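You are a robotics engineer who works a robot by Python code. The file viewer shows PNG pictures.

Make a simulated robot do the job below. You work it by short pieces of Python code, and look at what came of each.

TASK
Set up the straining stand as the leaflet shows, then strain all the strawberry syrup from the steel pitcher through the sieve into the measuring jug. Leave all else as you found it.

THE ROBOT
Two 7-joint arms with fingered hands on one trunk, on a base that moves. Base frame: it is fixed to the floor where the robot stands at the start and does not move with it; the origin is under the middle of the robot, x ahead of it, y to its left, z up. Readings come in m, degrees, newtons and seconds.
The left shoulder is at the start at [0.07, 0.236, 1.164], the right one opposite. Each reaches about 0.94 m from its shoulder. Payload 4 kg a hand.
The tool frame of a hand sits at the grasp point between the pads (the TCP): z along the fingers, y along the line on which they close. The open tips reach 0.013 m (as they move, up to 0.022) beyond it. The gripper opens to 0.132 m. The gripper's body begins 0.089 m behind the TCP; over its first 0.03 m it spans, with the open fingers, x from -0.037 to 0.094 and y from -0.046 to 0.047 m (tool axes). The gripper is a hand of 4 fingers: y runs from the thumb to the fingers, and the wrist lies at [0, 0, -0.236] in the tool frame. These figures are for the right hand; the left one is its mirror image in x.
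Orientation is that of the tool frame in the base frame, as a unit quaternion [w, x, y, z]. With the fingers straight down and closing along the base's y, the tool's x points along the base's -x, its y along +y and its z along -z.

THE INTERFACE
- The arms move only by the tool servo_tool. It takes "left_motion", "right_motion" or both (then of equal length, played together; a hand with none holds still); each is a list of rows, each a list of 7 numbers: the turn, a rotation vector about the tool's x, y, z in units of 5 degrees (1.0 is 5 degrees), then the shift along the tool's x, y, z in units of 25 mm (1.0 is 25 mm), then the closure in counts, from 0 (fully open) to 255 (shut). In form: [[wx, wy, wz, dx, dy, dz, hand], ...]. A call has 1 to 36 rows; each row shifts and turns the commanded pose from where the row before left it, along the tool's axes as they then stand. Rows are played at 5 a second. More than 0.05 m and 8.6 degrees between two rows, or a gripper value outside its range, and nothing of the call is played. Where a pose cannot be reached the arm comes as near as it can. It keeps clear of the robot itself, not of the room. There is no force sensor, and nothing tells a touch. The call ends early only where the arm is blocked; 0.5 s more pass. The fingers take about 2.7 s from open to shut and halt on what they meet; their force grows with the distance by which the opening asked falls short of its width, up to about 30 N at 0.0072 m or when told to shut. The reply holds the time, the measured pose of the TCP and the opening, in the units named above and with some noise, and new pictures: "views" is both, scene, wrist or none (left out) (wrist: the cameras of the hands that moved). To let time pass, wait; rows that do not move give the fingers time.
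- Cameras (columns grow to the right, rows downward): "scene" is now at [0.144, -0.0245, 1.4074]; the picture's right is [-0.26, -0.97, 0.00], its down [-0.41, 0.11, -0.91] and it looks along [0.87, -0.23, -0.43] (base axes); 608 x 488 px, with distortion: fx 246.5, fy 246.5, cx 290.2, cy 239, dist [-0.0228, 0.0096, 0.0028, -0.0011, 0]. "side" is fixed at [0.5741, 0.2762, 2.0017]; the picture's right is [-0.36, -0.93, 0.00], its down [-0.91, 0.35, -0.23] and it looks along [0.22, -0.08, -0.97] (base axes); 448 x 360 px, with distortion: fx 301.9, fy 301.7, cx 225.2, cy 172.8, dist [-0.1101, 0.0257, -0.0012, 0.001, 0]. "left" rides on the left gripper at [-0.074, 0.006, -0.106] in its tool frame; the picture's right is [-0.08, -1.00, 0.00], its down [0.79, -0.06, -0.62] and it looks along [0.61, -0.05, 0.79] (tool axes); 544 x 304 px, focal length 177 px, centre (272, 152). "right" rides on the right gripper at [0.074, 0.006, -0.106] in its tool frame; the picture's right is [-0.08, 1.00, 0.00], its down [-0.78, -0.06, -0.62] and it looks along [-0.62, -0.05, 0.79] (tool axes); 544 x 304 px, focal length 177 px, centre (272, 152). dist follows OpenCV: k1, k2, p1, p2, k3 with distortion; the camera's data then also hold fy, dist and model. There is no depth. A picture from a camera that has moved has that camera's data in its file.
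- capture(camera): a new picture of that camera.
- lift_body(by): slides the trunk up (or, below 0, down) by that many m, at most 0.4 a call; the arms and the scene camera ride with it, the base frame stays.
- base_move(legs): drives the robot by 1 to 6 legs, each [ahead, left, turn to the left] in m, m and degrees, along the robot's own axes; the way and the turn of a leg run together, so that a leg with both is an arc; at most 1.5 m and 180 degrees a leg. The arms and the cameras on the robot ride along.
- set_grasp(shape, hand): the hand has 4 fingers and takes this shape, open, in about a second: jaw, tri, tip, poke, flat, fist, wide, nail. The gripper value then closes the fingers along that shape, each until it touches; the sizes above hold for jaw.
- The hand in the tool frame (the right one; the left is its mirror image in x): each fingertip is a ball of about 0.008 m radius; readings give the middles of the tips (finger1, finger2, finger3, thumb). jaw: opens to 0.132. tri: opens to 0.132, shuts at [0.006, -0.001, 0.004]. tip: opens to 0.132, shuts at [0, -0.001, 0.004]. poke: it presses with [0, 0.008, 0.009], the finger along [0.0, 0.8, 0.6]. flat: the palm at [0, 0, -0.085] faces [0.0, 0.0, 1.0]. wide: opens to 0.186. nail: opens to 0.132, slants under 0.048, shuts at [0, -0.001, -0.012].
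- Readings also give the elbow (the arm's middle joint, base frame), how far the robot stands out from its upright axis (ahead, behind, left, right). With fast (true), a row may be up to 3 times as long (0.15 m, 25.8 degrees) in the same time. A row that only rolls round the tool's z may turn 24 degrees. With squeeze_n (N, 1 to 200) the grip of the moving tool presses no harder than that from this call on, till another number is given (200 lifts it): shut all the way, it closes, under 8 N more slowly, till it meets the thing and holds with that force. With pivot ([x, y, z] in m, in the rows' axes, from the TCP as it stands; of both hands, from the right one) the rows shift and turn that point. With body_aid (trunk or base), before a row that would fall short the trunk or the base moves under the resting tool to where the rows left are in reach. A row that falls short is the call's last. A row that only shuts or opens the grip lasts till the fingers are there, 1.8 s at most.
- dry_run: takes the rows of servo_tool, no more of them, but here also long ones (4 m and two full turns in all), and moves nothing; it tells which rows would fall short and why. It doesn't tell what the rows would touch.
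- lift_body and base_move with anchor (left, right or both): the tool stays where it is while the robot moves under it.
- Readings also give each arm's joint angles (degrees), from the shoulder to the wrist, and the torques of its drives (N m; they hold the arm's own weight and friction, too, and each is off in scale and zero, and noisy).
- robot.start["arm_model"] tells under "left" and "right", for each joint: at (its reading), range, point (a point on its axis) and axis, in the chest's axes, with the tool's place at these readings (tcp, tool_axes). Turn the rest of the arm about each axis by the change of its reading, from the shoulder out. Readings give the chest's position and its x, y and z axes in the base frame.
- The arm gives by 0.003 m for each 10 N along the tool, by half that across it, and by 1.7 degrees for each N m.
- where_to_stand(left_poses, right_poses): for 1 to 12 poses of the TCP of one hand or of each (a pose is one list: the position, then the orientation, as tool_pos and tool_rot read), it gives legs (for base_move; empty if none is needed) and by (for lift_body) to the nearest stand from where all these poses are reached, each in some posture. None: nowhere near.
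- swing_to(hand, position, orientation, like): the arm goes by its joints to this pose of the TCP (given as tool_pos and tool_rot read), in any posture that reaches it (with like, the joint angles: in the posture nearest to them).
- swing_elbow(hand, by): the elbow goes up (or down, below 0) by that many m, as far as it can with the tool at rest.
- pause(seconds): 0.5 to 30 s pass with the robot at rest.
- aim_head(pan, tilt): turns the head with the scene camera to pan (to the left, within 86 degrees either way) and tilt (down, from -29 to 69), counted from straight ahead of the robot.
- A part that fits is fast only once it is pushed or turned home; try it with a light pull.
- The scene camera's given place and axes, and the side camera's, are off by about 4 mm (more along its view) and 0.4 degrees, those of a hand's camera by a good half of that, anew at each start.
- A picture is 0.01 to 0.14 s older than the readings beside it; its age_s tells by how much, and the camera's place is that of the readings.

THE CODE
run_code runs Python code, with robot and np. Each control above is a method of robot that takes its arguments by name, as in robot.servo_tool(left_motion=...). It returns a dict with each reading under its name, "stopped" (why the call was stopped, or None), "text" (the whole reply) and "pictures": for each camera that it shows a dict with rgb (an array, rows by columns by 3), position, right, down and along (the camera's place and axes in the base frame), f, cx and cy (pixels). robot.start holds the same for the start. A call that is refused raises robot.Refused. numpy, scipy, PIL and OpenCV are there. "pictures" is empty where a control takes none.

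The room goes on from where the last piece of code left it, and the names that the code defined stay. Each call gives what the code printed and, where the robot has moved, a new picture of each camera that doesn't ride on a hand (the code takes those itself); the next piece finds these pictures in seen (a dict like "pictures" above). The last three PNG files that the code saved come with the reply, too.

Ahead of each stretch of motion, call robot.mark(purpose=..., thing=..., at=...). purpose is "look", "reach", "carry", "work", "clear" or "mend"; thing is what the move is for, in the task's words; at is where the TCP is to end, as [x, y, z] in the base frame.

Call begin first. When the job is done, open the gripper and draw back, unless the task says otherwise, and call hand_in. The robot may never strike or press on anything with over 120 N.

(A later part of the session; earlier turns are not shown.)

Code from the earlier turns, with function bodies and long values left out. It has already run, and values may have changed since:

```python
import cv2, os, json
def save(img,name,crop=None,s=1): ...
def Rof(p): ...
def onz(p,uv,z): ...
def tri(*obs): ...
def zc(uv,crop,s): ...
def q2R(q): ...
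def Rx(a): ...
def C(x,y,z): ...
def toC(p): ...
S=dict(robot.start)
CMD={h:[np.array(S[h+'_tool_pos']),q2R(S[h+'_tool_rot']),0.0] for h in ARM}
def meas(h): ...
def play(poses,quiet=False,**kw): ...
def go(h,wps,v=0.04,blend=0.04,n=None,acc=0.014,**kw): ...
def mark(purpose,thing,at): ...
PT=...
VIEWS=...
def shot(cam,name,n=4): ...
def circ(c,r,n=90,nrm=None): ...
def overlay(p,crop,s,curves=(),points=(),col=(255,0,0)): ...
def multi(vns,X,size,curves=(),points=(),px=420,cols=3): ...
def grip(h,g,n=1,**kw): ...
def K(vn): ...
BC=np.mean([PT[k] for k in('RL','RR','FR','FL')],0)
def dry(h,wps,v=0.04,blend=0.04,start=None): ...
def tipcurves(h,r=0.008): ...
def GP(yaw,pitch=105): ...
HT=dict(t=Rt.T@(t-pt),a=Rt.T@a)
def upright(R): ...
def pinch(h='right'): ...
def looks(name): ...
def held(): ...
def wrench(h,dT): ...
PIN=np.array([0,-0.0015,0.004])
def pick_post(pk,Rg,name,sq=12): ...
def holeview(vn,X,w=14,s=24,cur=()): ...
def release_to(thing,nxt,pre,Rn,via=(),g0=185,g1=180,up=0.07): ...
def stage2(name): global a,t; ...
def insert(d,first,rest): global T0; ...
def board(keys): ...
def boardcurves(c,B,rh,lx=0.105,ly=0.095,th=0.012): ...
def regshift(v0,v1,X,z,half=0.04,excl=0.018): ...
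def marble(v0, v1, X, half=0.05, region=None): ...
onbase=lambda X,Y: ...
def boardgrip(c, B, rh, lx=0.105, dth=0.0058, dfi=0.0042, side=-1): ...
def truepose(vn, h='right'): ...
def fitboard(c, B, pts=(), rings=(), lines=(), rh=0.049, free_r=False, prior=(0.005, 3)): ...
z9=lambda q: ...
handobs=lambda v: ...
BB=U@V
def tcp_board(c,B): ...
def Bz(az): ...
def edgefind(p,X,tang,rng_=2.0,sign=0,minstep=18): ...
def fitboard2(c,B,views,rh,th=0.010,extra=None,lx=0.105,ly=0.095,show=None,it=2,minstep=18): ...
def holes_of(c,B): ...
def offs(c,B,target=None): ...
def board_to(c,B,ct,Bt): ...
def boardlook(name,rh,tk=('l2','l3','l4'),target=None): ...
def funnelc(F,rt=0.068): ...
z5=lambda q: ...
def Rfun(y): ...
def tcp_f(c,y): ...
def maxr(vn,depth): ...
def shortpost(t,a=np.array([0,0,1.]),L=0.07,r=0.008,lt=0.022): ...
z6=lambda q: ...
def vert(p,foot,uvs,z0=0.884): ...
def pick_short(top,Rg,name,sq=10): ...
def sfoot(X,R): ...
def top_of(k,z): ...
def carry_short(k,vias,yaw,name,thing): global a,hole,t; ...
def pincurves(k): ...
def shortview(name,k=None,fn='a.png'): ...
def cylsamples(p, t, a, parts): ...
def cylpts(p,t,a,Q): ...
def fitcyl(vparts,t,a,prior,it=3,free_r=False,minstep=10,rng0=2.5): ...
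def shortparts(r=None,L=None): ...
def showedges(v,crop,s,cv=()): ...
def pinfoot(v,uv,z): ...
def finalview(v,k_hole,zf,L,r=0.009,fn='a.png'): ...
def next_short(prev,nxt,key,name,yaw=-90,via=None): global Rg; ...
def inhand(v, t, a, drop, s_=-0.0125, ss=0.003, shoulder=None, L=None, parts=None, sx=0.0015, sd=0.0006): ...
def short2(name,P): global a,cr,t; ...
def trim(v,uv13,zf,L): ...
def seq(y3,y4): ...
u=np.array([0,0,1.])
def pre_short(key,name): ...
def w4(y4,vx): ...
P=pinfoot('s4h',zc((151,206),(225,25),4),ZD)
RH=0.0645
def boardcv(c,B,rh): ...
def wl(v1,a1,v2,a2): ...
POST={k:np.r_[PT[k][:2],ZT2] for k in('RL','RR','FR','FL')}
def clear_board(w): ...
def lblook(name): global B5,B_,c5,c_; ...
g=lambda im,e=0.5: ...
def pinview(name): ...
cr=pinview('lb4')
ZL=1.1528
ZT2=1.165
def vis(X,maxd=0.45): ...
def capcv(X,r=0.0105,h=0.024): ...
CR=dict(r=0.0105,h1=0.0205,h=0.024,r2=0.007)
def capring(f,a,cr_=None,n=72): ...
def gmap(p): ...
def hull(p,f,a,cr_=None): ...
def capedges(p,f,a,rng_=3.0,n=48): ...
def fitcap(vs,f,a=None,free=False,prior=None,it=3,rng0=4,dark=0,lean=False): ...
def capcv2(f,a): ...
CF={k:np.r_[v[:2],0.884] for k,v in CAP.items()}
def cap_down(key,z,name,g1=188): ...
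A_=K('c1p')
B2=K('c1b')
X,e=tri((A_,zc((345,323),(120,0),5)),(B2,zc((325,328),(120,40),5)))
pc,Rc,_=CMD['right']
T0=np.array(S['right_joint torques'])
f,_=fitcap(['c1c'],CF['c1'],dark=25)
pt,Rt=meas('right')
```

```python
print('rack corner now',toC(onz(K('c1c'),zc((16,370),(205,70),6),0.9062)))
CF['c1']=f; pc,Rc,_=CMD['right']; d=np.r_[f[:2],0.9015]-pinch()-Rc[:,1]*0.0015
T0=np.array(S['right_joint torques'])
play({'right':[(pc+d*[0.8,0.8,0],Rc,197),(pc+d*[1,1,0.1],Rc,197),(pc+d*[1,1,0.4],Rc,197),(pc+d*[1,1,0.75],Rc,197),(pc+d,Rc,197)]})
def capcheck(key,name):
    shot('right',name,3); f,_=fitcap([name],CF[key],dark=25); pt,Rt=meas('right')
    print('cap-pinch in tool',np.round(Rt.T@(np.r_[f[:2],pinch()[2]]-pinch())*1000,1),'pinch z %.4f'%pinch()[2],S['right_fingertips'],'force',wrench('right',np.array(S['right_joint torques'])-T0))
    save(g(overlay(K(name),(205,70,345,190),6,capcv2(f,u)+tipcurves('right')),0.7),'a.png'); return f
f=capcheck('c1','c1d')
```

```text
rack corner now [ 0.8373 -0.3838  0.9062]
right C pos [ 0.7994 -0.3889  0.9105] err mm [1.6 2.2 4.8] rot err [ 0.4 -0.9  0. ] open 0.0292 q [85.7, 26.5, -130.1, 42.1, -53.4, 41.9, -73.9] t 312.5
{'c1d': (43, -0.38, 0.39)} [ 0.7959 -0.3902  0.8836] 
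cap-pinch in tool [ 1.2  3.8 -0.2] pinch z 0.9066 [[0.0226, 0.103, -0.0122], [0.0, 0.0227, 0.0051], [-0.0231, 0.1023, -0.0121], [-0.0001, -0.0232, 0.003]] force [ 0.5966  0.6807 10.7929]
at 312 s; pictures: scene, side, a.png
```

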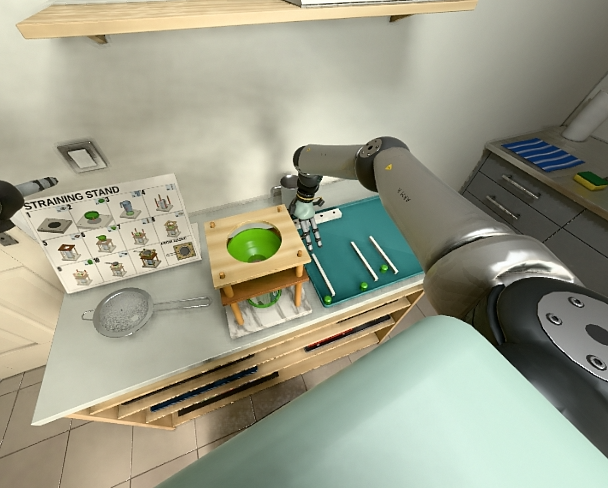

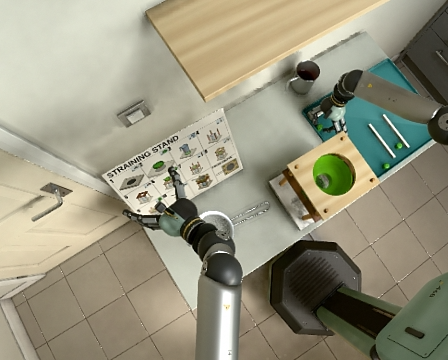

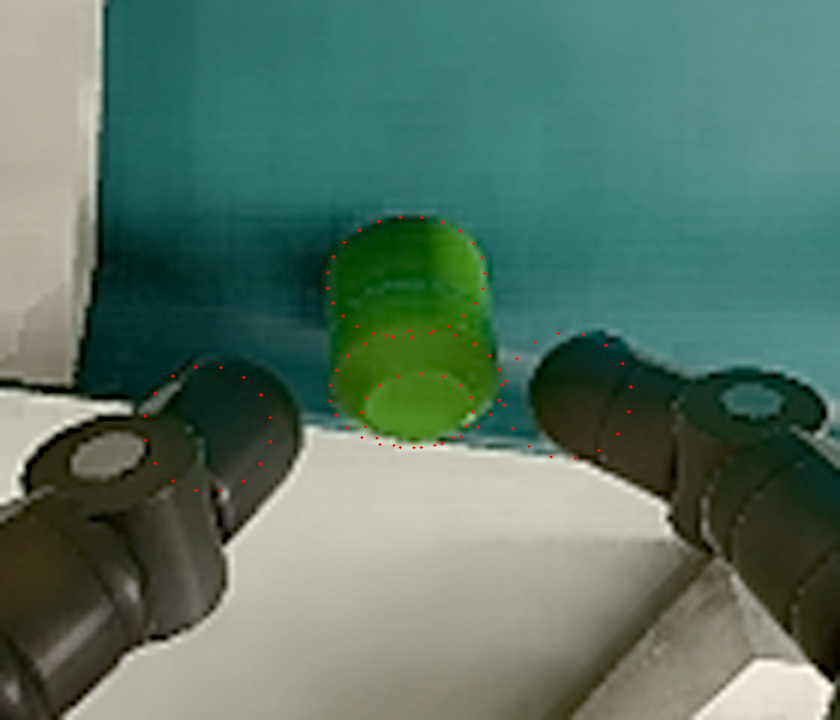

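```python
pc,Rc,_=CMD['right']; Rg=GP(-90)
tg=np.r_[f[:2],0.9025]-Rg@(PIN+[0,0.0022,0])+C(0,-0.0005,0)
play({'right':[(pc+u*0.007,Rc,198),(pc*0.6+tg*0.4+u*0.0075,GP(-78),198),(pc*0.2+tg*0.8+u*0.007,GP(-85),198),(tg+u*0.006,Rg,198),(tg+u*0.003,Rg,198),(tg,Rg,198)]})
f=capcheck('c1','c1e')
```

```text
right C pos [ 0.795  -0.3903  0.9072] err mm [-1.8  1.4  0.9] rot err [-0.2 -0.2 -0. ] open 0.0288 q [84.3, 34.0, -119.1, 51.1, -55.1, 29.7, -57.8] t 314.1
{'c1e': (39, -0.42, 0.42)} [ 0.7969 -0.3896  0.8835] 
cap-pinch in tool [ 0.8 -0.9 -0.3] pinch z 0.9025 [[0.0226, 0.103, -0.0122], [0.0, 0.0227, 0.0051], [-0.0231, 0.1023, -0.0121], [-0.0005, -0.0251, 0.0047]] force [-0.3983 -1.113   1.2796]
at 314 s; pictures: scene, side, a.png
```

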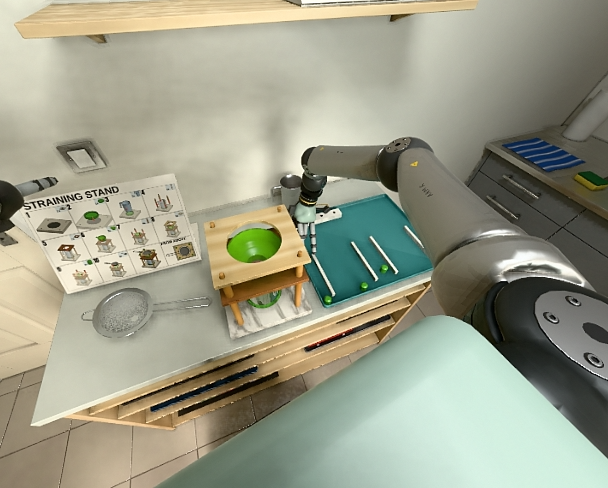

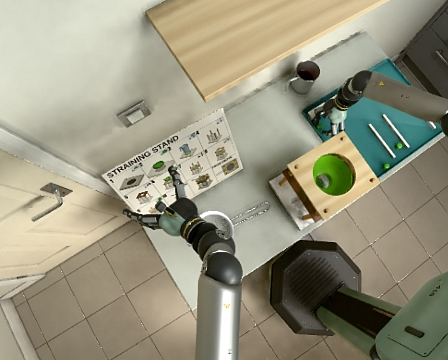

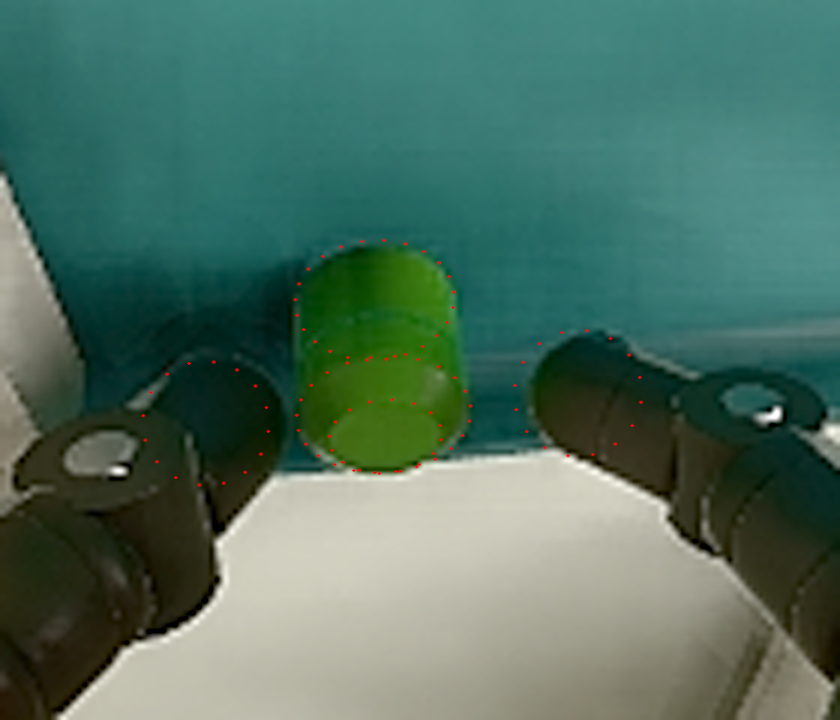

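```python
pc,Rc,_=CMD['right']; mark('reach','first green cap',pc)
play({'right':[(pc-Rc[:,1]*0.001,Rc,255)]},squeeze_n=9); grip('right',255,1) if S['right_opening']>0.023 else None
print(S['right_fingertips'],S['right_opening'])
ZP=S['right_tool_pos'][2]
def capheld(name,f0,a0,zd=None,show=True):
    # the foot stood zd under the TCP at the pick
    pt,Rt=meas('right'); pc_=pinch(); dn=Rg.T@[0,0,-1.]
    def pr(f_,a_): d=pc_-f_; o=Rt.T@(f_+a_*(d@a_)-pc_); return np.r_[o[0]/0.002,(o[1]-0.002)/0.002,((Rt.T@(f_-pt))@dn-zd)/0.0006,(Rt.T@a_+dn)/0.12]
    f_,a_=fitcap([name],f0,a0,prior=pr,dark=0,it=4); d=pc_-f_
    print('lean',np.round(np.degrees(toC(a_)[:2]),1),'pinch off',np.round(Rt.T@(f_+a_*(d@a_)-pc_)*1000,1),'height %.4f'%(d@a_),'foot in tool',Rt.T@(f_-pt))
    HT.update(t=Rt.T@(f_-pt),a=Rt.T@a_)
    if show:
        im=g(overlay(K(name),(225,85,325,175),8,capcv2(f_,a_)),0.7)
        for e in fitcap.last[name]: q=(e-[225,85]+0.5)*8-0.5; cv2.circle(im,(int(q[0]),int(q[1])),2,(0,80,255),-1)
        save(im,'a.png')
    return f_,a_
shot('right','c1f',3); f,a=capheld('c1f',np.r_[pinch()[:2],0.8838],u,ZP-0.8838)
```

```text
right C pos [ 0.7968 -0.3907  0.9076] err mm [-1.   1.   1.3] rot err [-0.2 -0.2 -0. ] open 0.0156 q [84.2, 33.7, -119.1, 50.6, -55.1, 29.9, -57.8] t 314.8
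[[0.0226, 0.103, -0.0122], [0.0006, 0.0178, 0.0052], [-0.0231, 0.1023, -0.0121], [-0.0001, -0.0184, 0.0045]] 0.0156
{'c1f': (46, -0.19, 0.24)} [ 0.7932 -0.3879  0.8831] 
lean [ 1.5 -9.2] pinch off [ 1.4  3.2 -0.1] height 0.0199 foot in tool [0.0036 0.0024 0.0245]
at 315 s; pictures: scene, side, a.png
```

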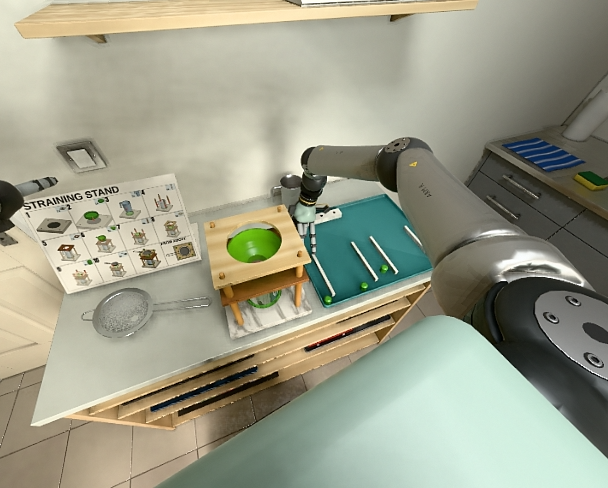

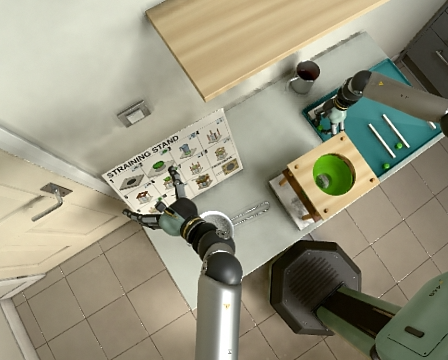

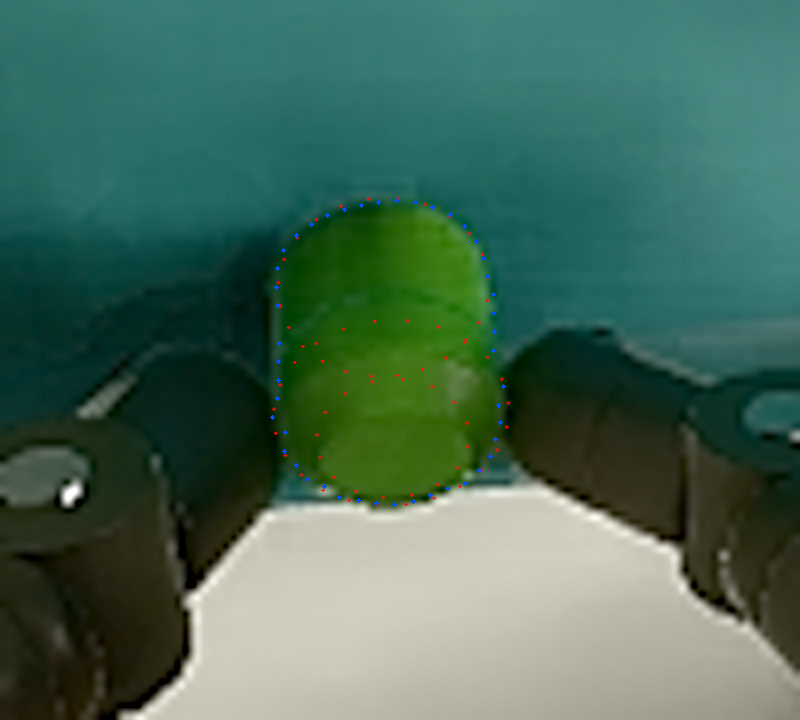

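```python
for v in('c1p','c1c','c1d','c1e'): fitcap([v],np.r_[f[:2],0.884] if v!='c1p' else C(0.7921,-0.3924,0.884),free=True,prior=lambda f_,a_:np.r_[(f_[2]-0.884)/0.0001,a_[:2]/0.002])
CR.update(r=0.0107,h1=0.0208,h=0.0241,r2=0.0068)
def capheld(name,f0,a0,zd=None,show=True,sa=0.04):
    pt,Rt=meas('right'); pc_=pinch(); dn=Rg.T@[0,0,-1.]
    def pr(f_,a_): d=pc_-f_; o=Rt.T@(f_+a_*(d@a_)-pc_); return np.r_[o[0]/0.003,(o[1]-0.0025)/0.002,((Rt.T@(f_-pt))@dn-zd)/0.0003,(Rt.T@a_+dn)/sa]
    f_,a_=fitcap([name],f0,a0,prior=pr,dark=0,it=4); d=pc_-f_
    print('lean',np.round(np.degrees(toC(a_)[:2]),1),'pinch off',np.round(Rt.T@(f_+a_*(d@a_)-pc_)*1000,1),'height %.4f'%(d@a_),'foot in tool',Rt.T@(f_-pt))
    HT.update(t=Rt.T@(f_-pt),a=Rt.T@a_)
    if show:
        im=g(overlay(K(name),(235,75,315,165),8,capcv2(f_,a_)),0.7)
        for e in fitcap.last[name]: q=(e-[235,75]+0.5)*8-0.5; cv2.circle(im,(int(q[0]),int(q[1])),2,(0,80,255),-1)
        save(np.hstack([im,g(overlay(K(name),(235,75,315,165),8),0.7)]),'a.png')
    return f_,a_
shot('right','c1f',3); ZDp=ZP-0.884; f,a=capheld('c1f',np.r_[pinch()[:2],0.884],u,ZDp)
print(S['right_opening'])
```

```text
{'c1p': (41, -0.05, 0.19)} [ 0.792 -0.392  0.884] {'r': np.float64(0.0113), 'h1': np.float64(0.0205), 'h': np.float64(0.0245), 'r2': np.float64(0.007)}
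{'c1c': (48, -0.01, 0.27)} [ 0.796  -0.3907  0.884 ] {'r': np.float64(0.0106), 'h1': np.float64(0.0206), 'h': np.float64(0.0241), 'r2': np.float64(0.0067)}
{'c1d': (46, -0.03, 0.17)} [ 0.7961 -0.3906  0.884 ] {'r': np.float64(0.0108), 'h1': np.float64(0.0195), 'h': np.float64(0.0238), 'r2': np.float64(0.0067)}
{'c1e': (46, 0.0, 0.22)} [ 0.7967 -0.3892  0.884 ] {'r': np.float64(0.0109), 'h1': np.float64(0.0194), 'h': np.float64(0.0237), 'r2': np.float64(0.0069)}
{'c1f': (47, -0.1, 0.19)} [ 0.7933 -0.3899  0.8839] 
lean [ 0.7 -0.6] pinch off [0.3 3.3 0. ] height 0.0190 foot in tool [0.0053 0.0024 0.0233]
0.0156
at 315 s; pictures: a.png
```

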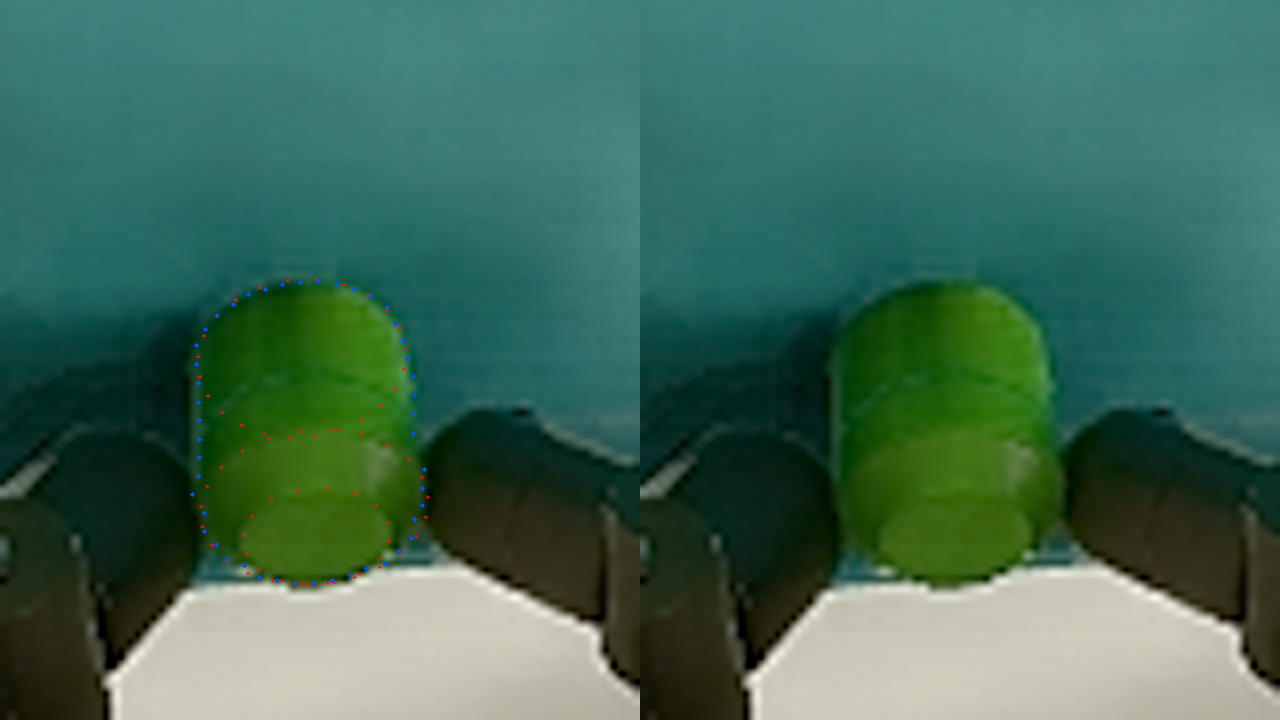

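```python
CR.update(h1=0.020,h=0.0239,r=0.0108)
pc,Rc,_=CMD['right']; POST={k:np.r_[PT[k][:2],ZT2] for k in POST}
def cfoot(X,R): return (np.array(X)-R@HT['t'],R)
mark('carry','first green cap',cfoot(top_of('RL',ZL),Rc)[0])
go('right',[(pc+u*0.03,Rc)],v=0.015,acc=0.006); print(S['right_fingertips'])
shot('right','c1g',3); f,a=held(); f,a=capheld('c1g',f,a,ZDp)
Rb=upright(GP(-90))
w=[(C(0.77,-0.41,1.08),Rc),(C(0.725,-0.39,1.225),GP(-88)),cfoot(top_of('RL',ZT2+0.04),Rb),cfoot(top_of('RL',ZT2+0.014),Rb)]
dry('right',w+[cfoot(top_of('RL',ZL-0.004),Rb)])
```

```text
right C pos [ 0.7969 -0.3922  0.9371] err mm [-0.9 -0.5  0.8] rot err [-0.2 -0.2 -0. ] open 0.0163 q [87.6, 35.6, -118.5, 54.1, -57.9, 29.3, -57.5] t 316.3
[[0.0227, 0.085, 0.0001], [0.0002, 0.0162, 0.0051], [-0.0222, 0.0801, 0.0028], [-0.0001, -0.0184, 0.0045]]
{'c1g': (45, -0.1, 0.28)} [ 0.7941 -0.3922  0.9134] 
lean [1.6 1.1] pinch off [ 0.8  3.2 -0.2] height 0.0191 foot in tool [0.0061 0.0017 0.023 ]
19 rows: every row is in reach
at 316 s; pictures: scene, side, a.png
```

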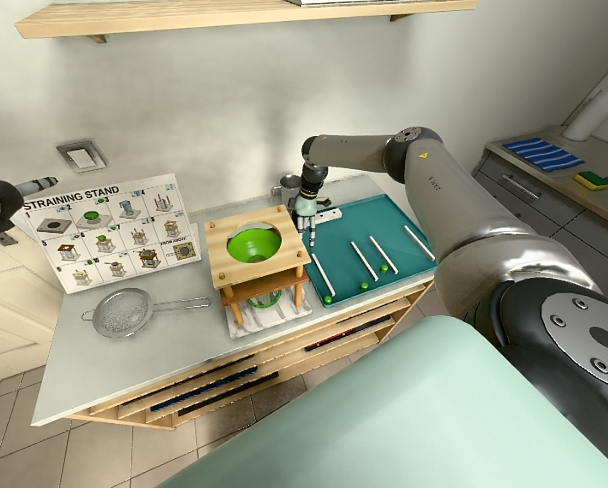

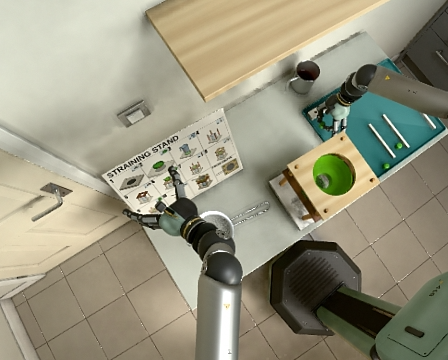

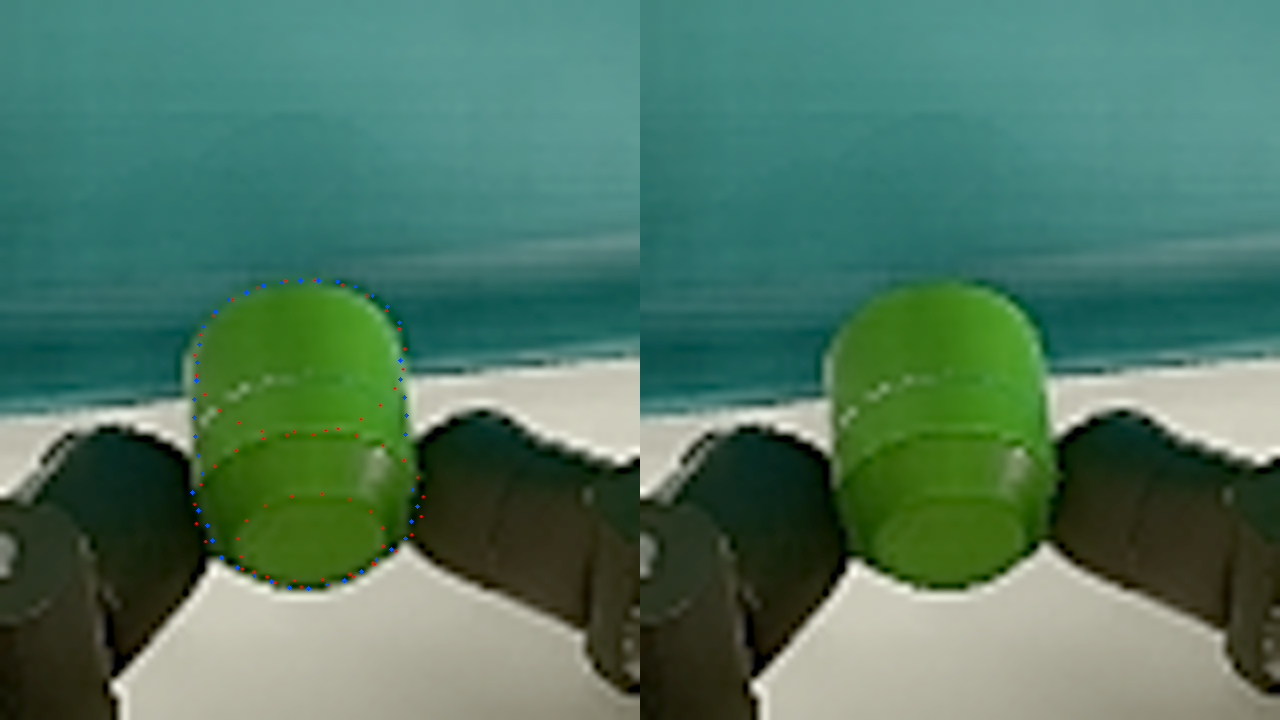

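```python
go('right',w,v=0.035,acc=0.008,blend=0.045); print(S['right_fingertips'])
def capview(name,k):
    global f,a,cr
    looks(name); f,a=held(); f,a=capheld(name,f,a,ZDp,show=False); p=K(name)
    cr=(250,72,294,122); hz=top_of(k,ZL)
    cv=[circ(np.r_[f[:2],ZL],0.0049,20),circ(np.r_[f[:2],ZT2],0.004,12),circ(f,CR['r'],24)]
    save(np.hstack([g(overlay(p,cr,13),0.8),g(overlay(p,cr,13,cv),0.8),multi(['t2','t1'],f,0.035,[circ(f,CR['r'],16),circ(hz,0.005,12)],px=325,cols=1)]),'a.png')
    save(g(overlay(p,(170,20,370,170),5,capcv2(f,a)+[circ(hz,0.006,16)]),0.8),'b.png')
capview('c1h','RL')
```

```text
right C pos [ 0.69   -0.1278  1.2029] err mm [-3.6  2.3  0.2] rot err [0.2 0.  0.3] open 0.0162 q [116.7, 25.9, -108.3, 92.1, -66.2, 28.8, -11.8] t 321.9
[[0.0236, 0.0777, 0.004], [0.0002, 0.0162, 0.0051], [-0.0232, 0.0779, 0.0047], [-0.0001, -0.0184, 0.0045]]
{'c1h': (48, -0.21, 0.29)} [ 0.6885 -0.1273  1.1791] 
lean [-0.9 -0.8] pinch off [ 1.1  2.8 -0.2] height 0.0191 foot in tool [0.0061 0.001  0.023 ]
at 322 s; pictures: scene, side, a.png, b.png
```

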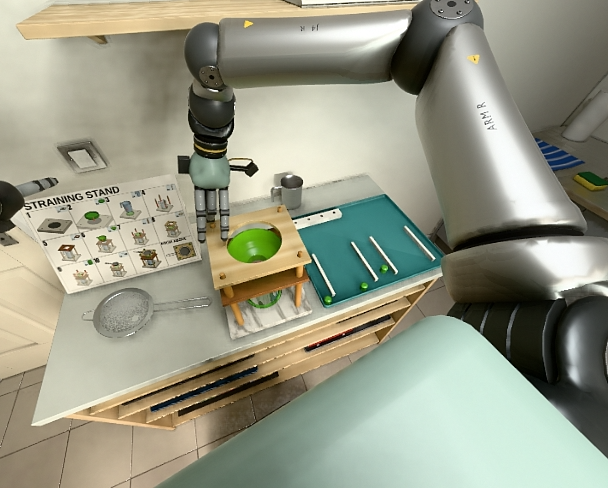

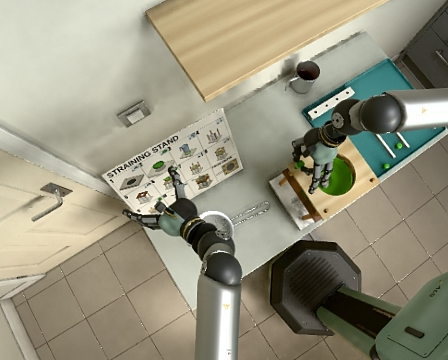

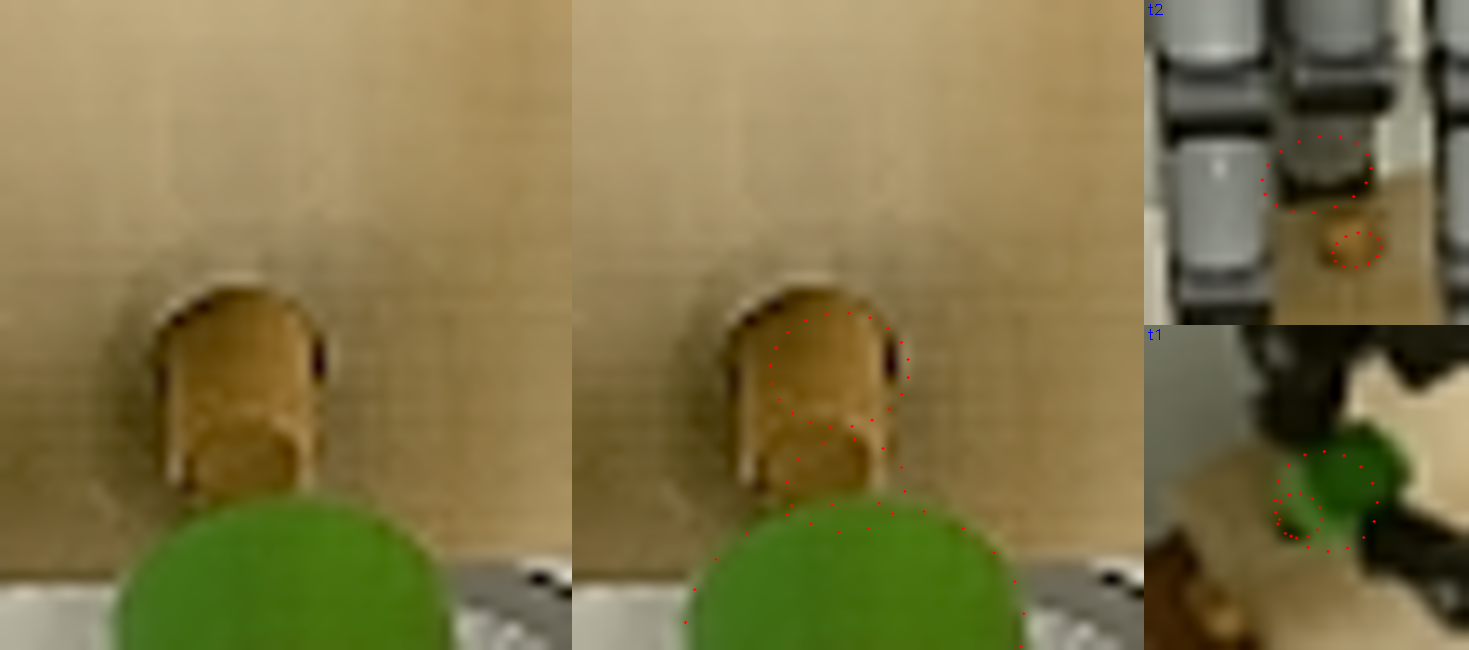

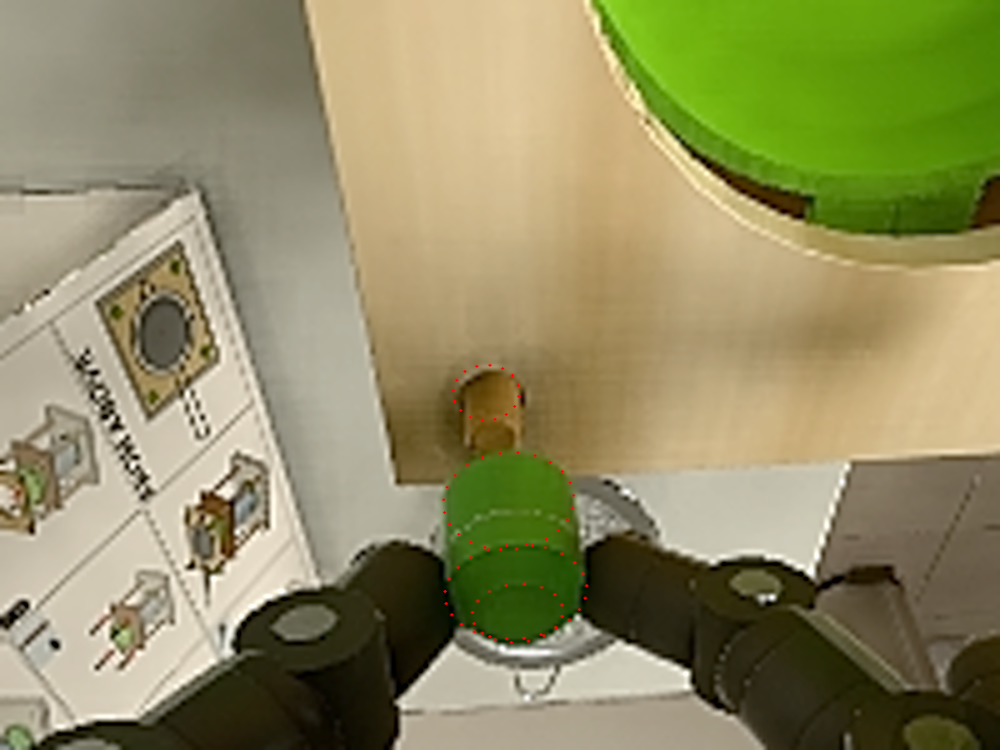

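```python
def cap_over(name,top13,foot13,nxt,k):
    global P
    P1=onz(K(name),zc(top13,cr,13),ZT2); P2=onz(K(name),zc(foot13,cr,13),ZL); P=(P1+P2)/2; print('pin',toC(P1),toC(P2),'trim',toC(P-f)*1000)
    pc,Rc,_=CMD['right']; d=np.r_[P[:2],ZT2+0.003]-f
    go('right',[(pc+d,Rc)],v=0.008,acc=0.005); capview(nxt,k)
cap_over('c1h',(243,468),(242,350),'c1i','RL')
```

```text
pin [ 0.6904 -0.1291  1.165 ] [ 0.6901 -0.1293  1.1528] trim [  1.8028  -1.8319 -20.2251]
right C pos [ 0.6914 -0.1335  1.1924] err mm [-4.  -1.5  0.8] rot err [0.1 0.1 0.2] open 0.0162 q [116.4, 26.1, -110.1, 92.3, -64.3, 28.4, -11.8] t 323.0
{'c1i': (48, -0.22, 0.35)} [ 0.6936 -0.1316  1.1688] 
lean [-2.7 -1. ] pinch off [-0.2 -0.3  0. ] height 0.0190 foot in tool [ 0.0048 -0.0027  0.0231]
at 323 s; pictures: scene, side, a.png, b.png
```

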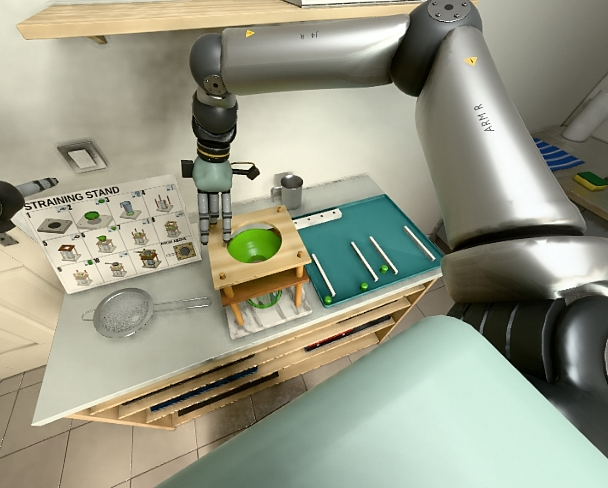

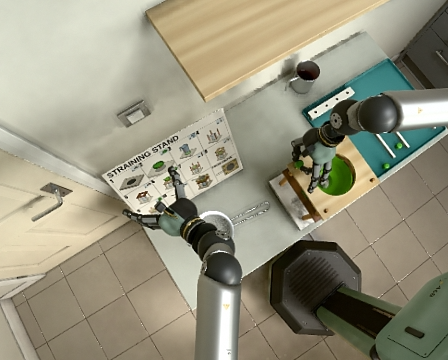

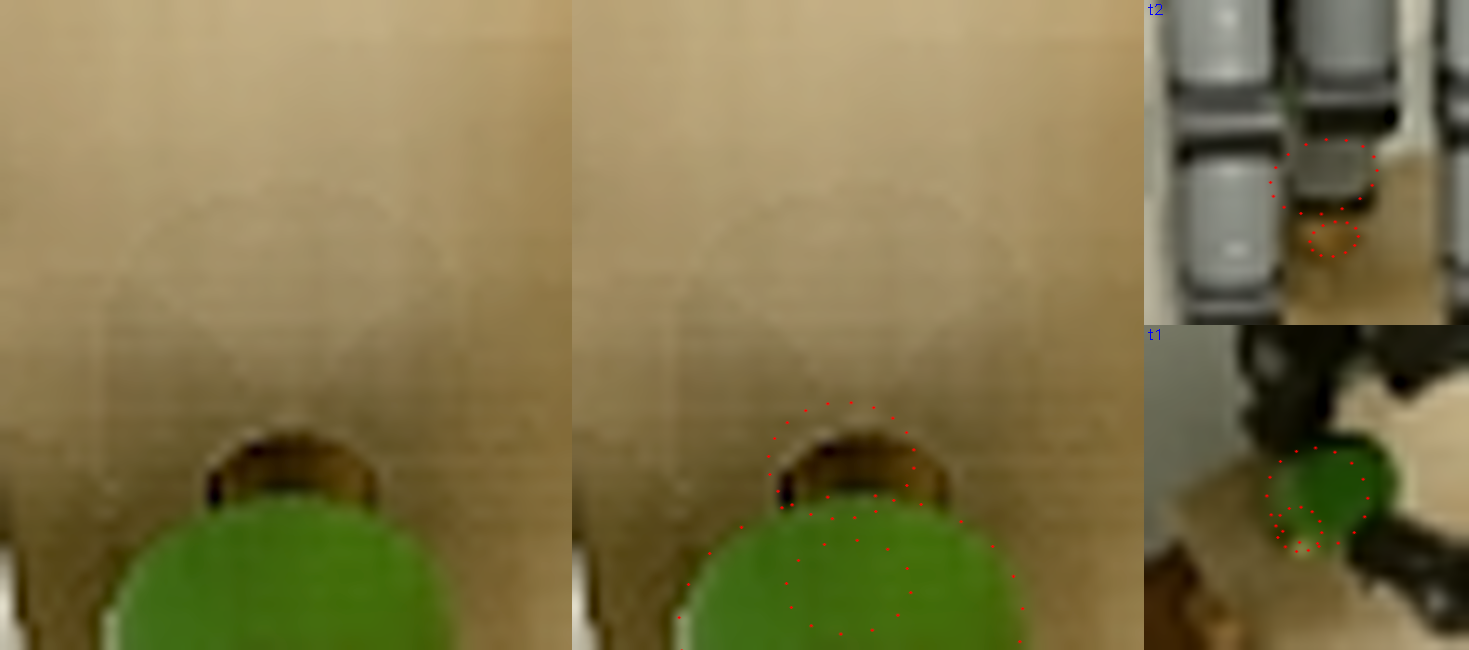

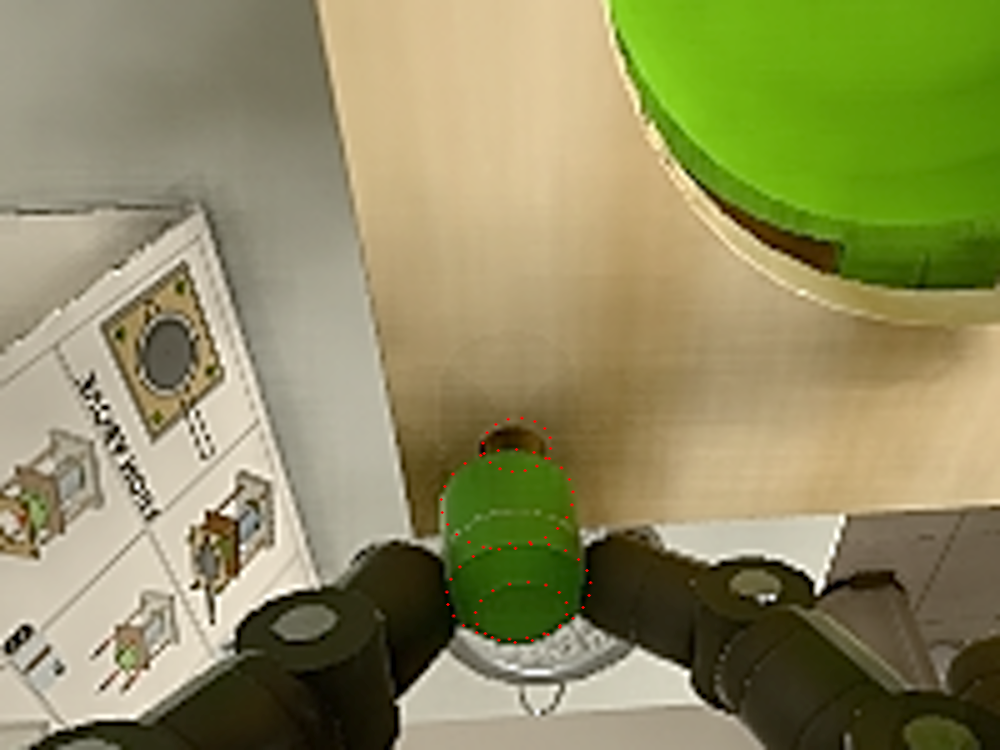

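```python
for v in('c1h','c1i'):
    c_,B_=fitboard2(np.r_[BC[:2],ZL],BB,[v],RH,it=4,extra=lambda c,B:np.r_[B[:2,2]/0.004,(c[2]-ZL)/0.004],minstep=12); print(toC(holes_of(c_,B_)['RL']),toC(K(v)['position']))
save(g(overlay(K('c1i'),(120,0,544,200),3,boardcv(c_,B_,RH)),0.8),'a.png')
```

```text
{'c1h': (42, 0.08)} centre [ 0.614  -0.2127  1.1537] tilt [-0.03  0.04] azim 89.03
[ 0.6904 -0.1289  1.1536] [ 0.6869 -0.2308  1.2865]
{'c1i': (46, 0.1)} centre [ 0.6156 -0.212   1.1538] tilt [0.03 0.2 ] azim 88.94
[ 0.6922 -0.1284  1.1534] [ 0.6919 -0.2331  1.275 ]
at 323 s; pictures: a.png
```

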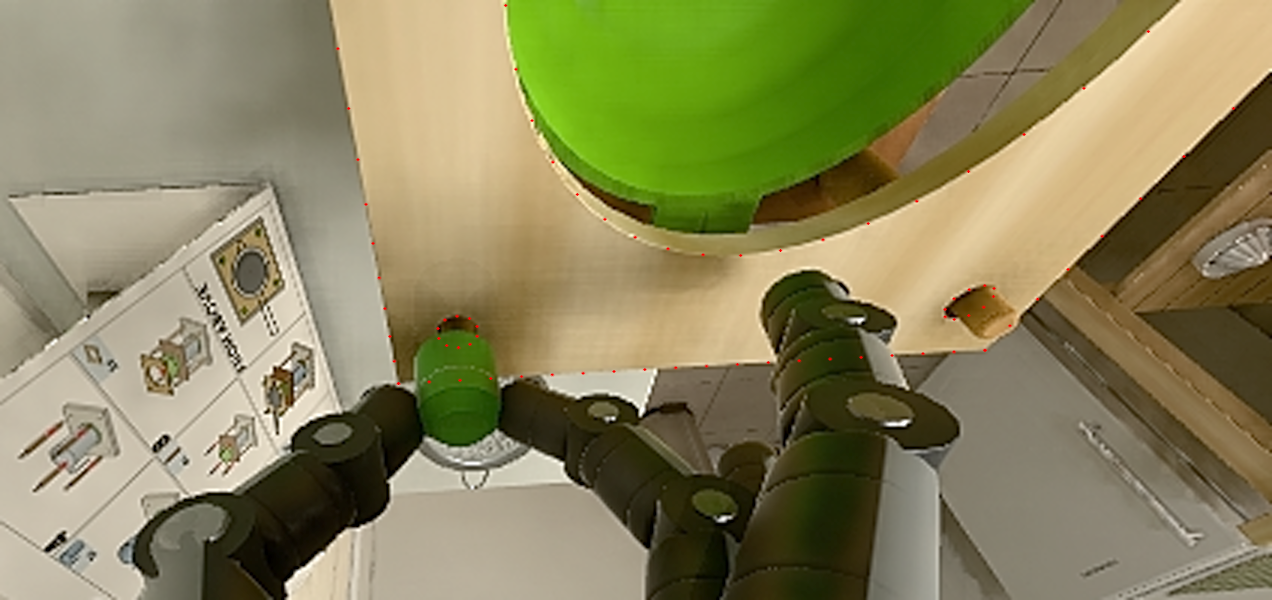

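```python
r_=robot.capture(camera='right'); p_=r_['pictures']['right']; print([k for k in r_.keys()][:6])
MOUNT={}
for h in('right','left'):
    r_=robot.capture(camera=h); p_=r_['pictures'][h]
    if h+'_tool_pos' in r_: pt,Rt=np.array(r_[h+'_tool_pos']),q2R(r_[h+'_tool_rot'])
    else: p_=robot.start['pictures'][h]; pt,Rt=np.array(robot.start[h+'_tool_pos']),q2R(robot.start[h+'_tool_rot'])
    MOUNT[h]=(Rt.T@(p_['position']-pt),Rt.T@Rof(p_)); print(MOUNT[h])
def toolof(v):
    h,p=VIEWS[v]; Rt=Rof(p)@MOUNT[h][1].T; return p['position']-Rt@MOUNT[h][0],Rt
for v in('c1e','c1f','c1g','c1h','c1i'): print(v,toC(toolof(v)[0]))
```

```text
['stopped', 'text', 'taken', 'pictures']
(array([ 0.0748,  0.0052, -0.1068]), array([[-0.0765, -0.7857, -0.6138],
       [ 0.9971, -0.0596, -0.048 ],
       [ 0.0012, -0.6157,  0.788 ]]))
(array([-0.0733,  0.0059, -0.1059]), array([[-0.076 ,  0.7871,  0.6121],
       [-0.9971, -0.0604, -0.0461],
       [ 0.0007, -0.6139,  0.7894]]))
c1e [ 0.7935 -0.3893  0.9079]
c1f [ 0.7942 -0.389   0.9073]
c1g [ 0.7948 -0.3908  0.9364]
c1h [ 0.6879 -0.1277  1.2028]
c1i [ 0.6929 -0.1302  1.1911]
at 323 s; pictures: none, as the robot has not moved
```

```python
MOUNT['right']=(np.array([0.074,0.006,-0.106]),MOUNT['right'][1]); MOUNT['left']=(np.array([-0.074,0.006,-0.106]),MOUNT['left'][1])
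def capheld(name,zd,sa=0.035):
    pt,Rt=toolof(name); T=np.array(S['right_fingertips']); pc_=pt+Rt@((T[1]+T[3])/2); dn=Rg.T@[0,0,-1.]
    a0=-Rt@dn; f0=pc_-a0*0.019+Rt[:,1]*0.002
    def pr(f_,a_): d=pc_-f_; o=Rt.T@(f_+a_*(d@a_)-pc_); return np.r_[o[0]/0.002,((Rt.T@(f_-pt))@dn-zd)/0.0004,(Rt.T@a_+dn)/sa]
    f_,a_=fitcap([name],f0,a0,prior=pr,dark=0,it=4); d=pc_-f_
    print('lean',np.round(np.degrees(toC(a_)[:2]),1),'pinch off',np.round(Rt.T@(f_+a_*(d@a_)-pc_)*1000,1),'height %.4f'%(d@a_),'foot in tool',Rt.T@(f_-pt))
    HT.update(t=Rt.T@(f_-pt),a=Rt.T@a_); return f_,a_
def boardin(v,k):
    c_,B_=fitboard2(np.r_[BC[:2],ZL],BB,[v],RH,it=4,extra=lambda c,B:np.r_[B[:2,2]/0.004,(c[2]-ZL)/0.002],minstep=12); return holes_of(c_,B_)[k]
ZL=1.153; ZT2=1.1652
for v in('c1f','c1g','c1h','c1i'): f,a=capheld(v,0.0234)
Hh=boardin('c1i','RL'); Pp=onz(K('c1i'),zc((292,500),cr,13),Hh[2]); print(toC(Hh-f)*1000,toC(Pp-f)*1000)
```

```text
{'c1f': (47, -0.09, 0.19)} [ 0.7932 -0.39    0.8842] 
lean [ 1.  -0.1] pinch off [ 1.2  2.4 -0.2] height 0.0189 foot in tool [0.006  0.0007 0.0229]
{'c1g': (45, -0.1, 0.3)} [ 0.7941 -0.3922  0.9135] 
lean [0.9 1.1] pinch off [ 1.2  2.1 -0.3] height 0.0189 foot in tool [0.0064 0.0004 0.0227]
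{'c1h': (48, -0.29, 0.3)} [ 0.6886 -0.1278  1.1797] 
lean [-1.2 -1.4] pinch off [ 0.9  1.6 -0.2] height 0.0190 foot in tool [ 0.0058 -0.0003  0.023 ]
{'c1i': (48, -0.18, 0.35)} [ 0.6936 -0.131   1.1681] 
lean [-1.8 -0.3] pinch off [ 1.2  1.8 -0.2] height 0.0189 foot in tool [ 0.0064 -0.0003  0.0227]
{'c1i': (46, 0.1)} centre [ 0.6156 -0.212   1.1538] tilt [0.03 0.2 ] azim 88.94
[ -1.3702   2.5988 -14.6559] [ -1.3027   2.2497 -14.6559]
at 323 s; pictures: none, as the robot has not moved
```

```python
def capcheck2(name,k,pin_off=np.zeros(3)):
    global f,a,dd
    shot('right',name,4); f,a=capheld(name,ZDp); Hh=boardin(name,k); dd=Hh+pin_off-f; print('to go',np.round(toC(dd)*1000,1))
    p=K(name); save(np.hstack([g(overlay(p,(240,75,305,160),8),0.8),g(overlay(p,(240,75,305,160),8,capcv2(f,a)+[circ(Hh,0.006,16)]),0.8)]),'a.png')
ZDp=0.0234
pc,Rc,_=CMD['right']; d=C(-0.0013,0.0018,0); T0=np.array(S['right_joint torques'])
mark('work','first green cap',pc-u*0.015)
play({'right':[(pc+d,Rc,255),(pc+d-u*0.001,Rc,255)]}); capcheck2('c1j','RL',C(0,-0.0004,0))
```

```text
right C pos [ 0.6916 -0.1294  1.1908] err mm [-2.5  0.7  0.2] rot err [0.1 0.1 0.2] open 0.0162 q [116.2, 25.9, -109.9, 92.5, -64.2, 28.2, -11.4] t 323.6
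{'c1j': (48, -0.2, 0.35)} [ 0.6911 -0.1289  1.1679] 
lean [-2.  -0.2] pinch off [ 1.2  1.7 -0.2] height 0.0188 foot in tool [ 0.0064 -0.0004  0.0226]
{'c1j': (44, 0.11)} centre [ 0.6151 -0.2123  1.1543] tilt [-0.01  0.18] azim 89.06
to go [  0.4  -0.  -13.8]
at 324 s; pictures: scene, side, a.png
```

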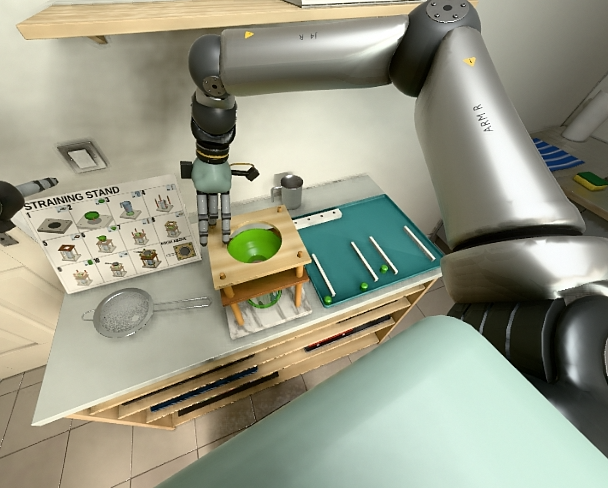

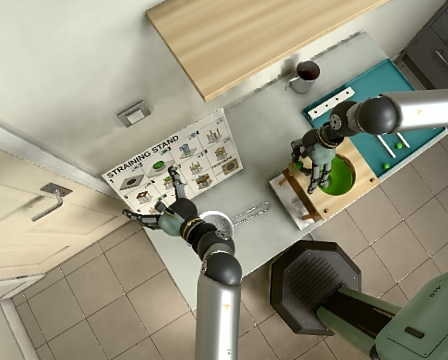

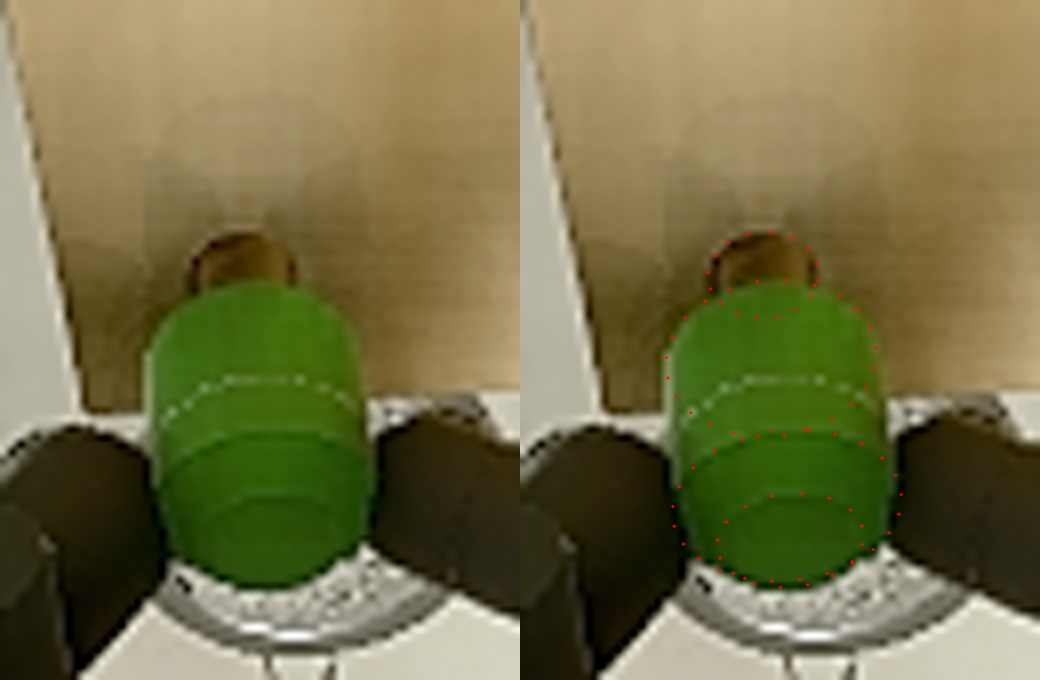

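```python
ok=insert(dd*0.5,0.007,0.0075); print(ok)
capcheck2('c1k','RL')
```

```text
right C pos [ 0.6929 -0.1297  1.1842] err mm [-1.4  0.5  0.6] rot err [0.1 0.1 0.2] open 0.0162 q [115.6, 25.9, -110.1, 92.5, -63.8, 27.6, -11.5] t 324.9
force [-0.0061 -0.2788  0.686 ] [[0.0236, 0.0777, 0.004], [0.0002, 0.0162, 0.0051], [-0.0232, 0.0779, 0.0047], [-0.0001, -0.0184, 0.0045]]
right C pos [ 0.6926 -0.1301  1.1758] err mm [-1.7  0.  -0.3] rot err [0.1 0.1 0.2] open 0.0163 q [114.8, 26.1, -110.2, 92.8, -63.4, 26.7, -11.4] t 325.7
[[0.0236, 0.0777, 0.004], [0.0002, 0.0162, 0.0051], [-0.0232, 0.0779, 0.0047], [-0.0001, -0.0184, 0.0045]] force [0.7588 0.7254 1.1823]
True
{'c1k': (47, -0.17, 0.28)} [ 0.6907 -0.1286  1.1527] 
lean [-1.8 -0.6] pinch off [ 0.7  2.  -0.1] height 0.0189 foot in tool [ 0.0058 -0.      0.0229]
{'c1k': (39, 0.1)} centre [ 0.614  -0.2124  1.1537] tilt [-0.07  0.25] azim 88.97
to go [-0.2 -0.1  0.7]
at 326 s; pictures: scene, side, a.png
```

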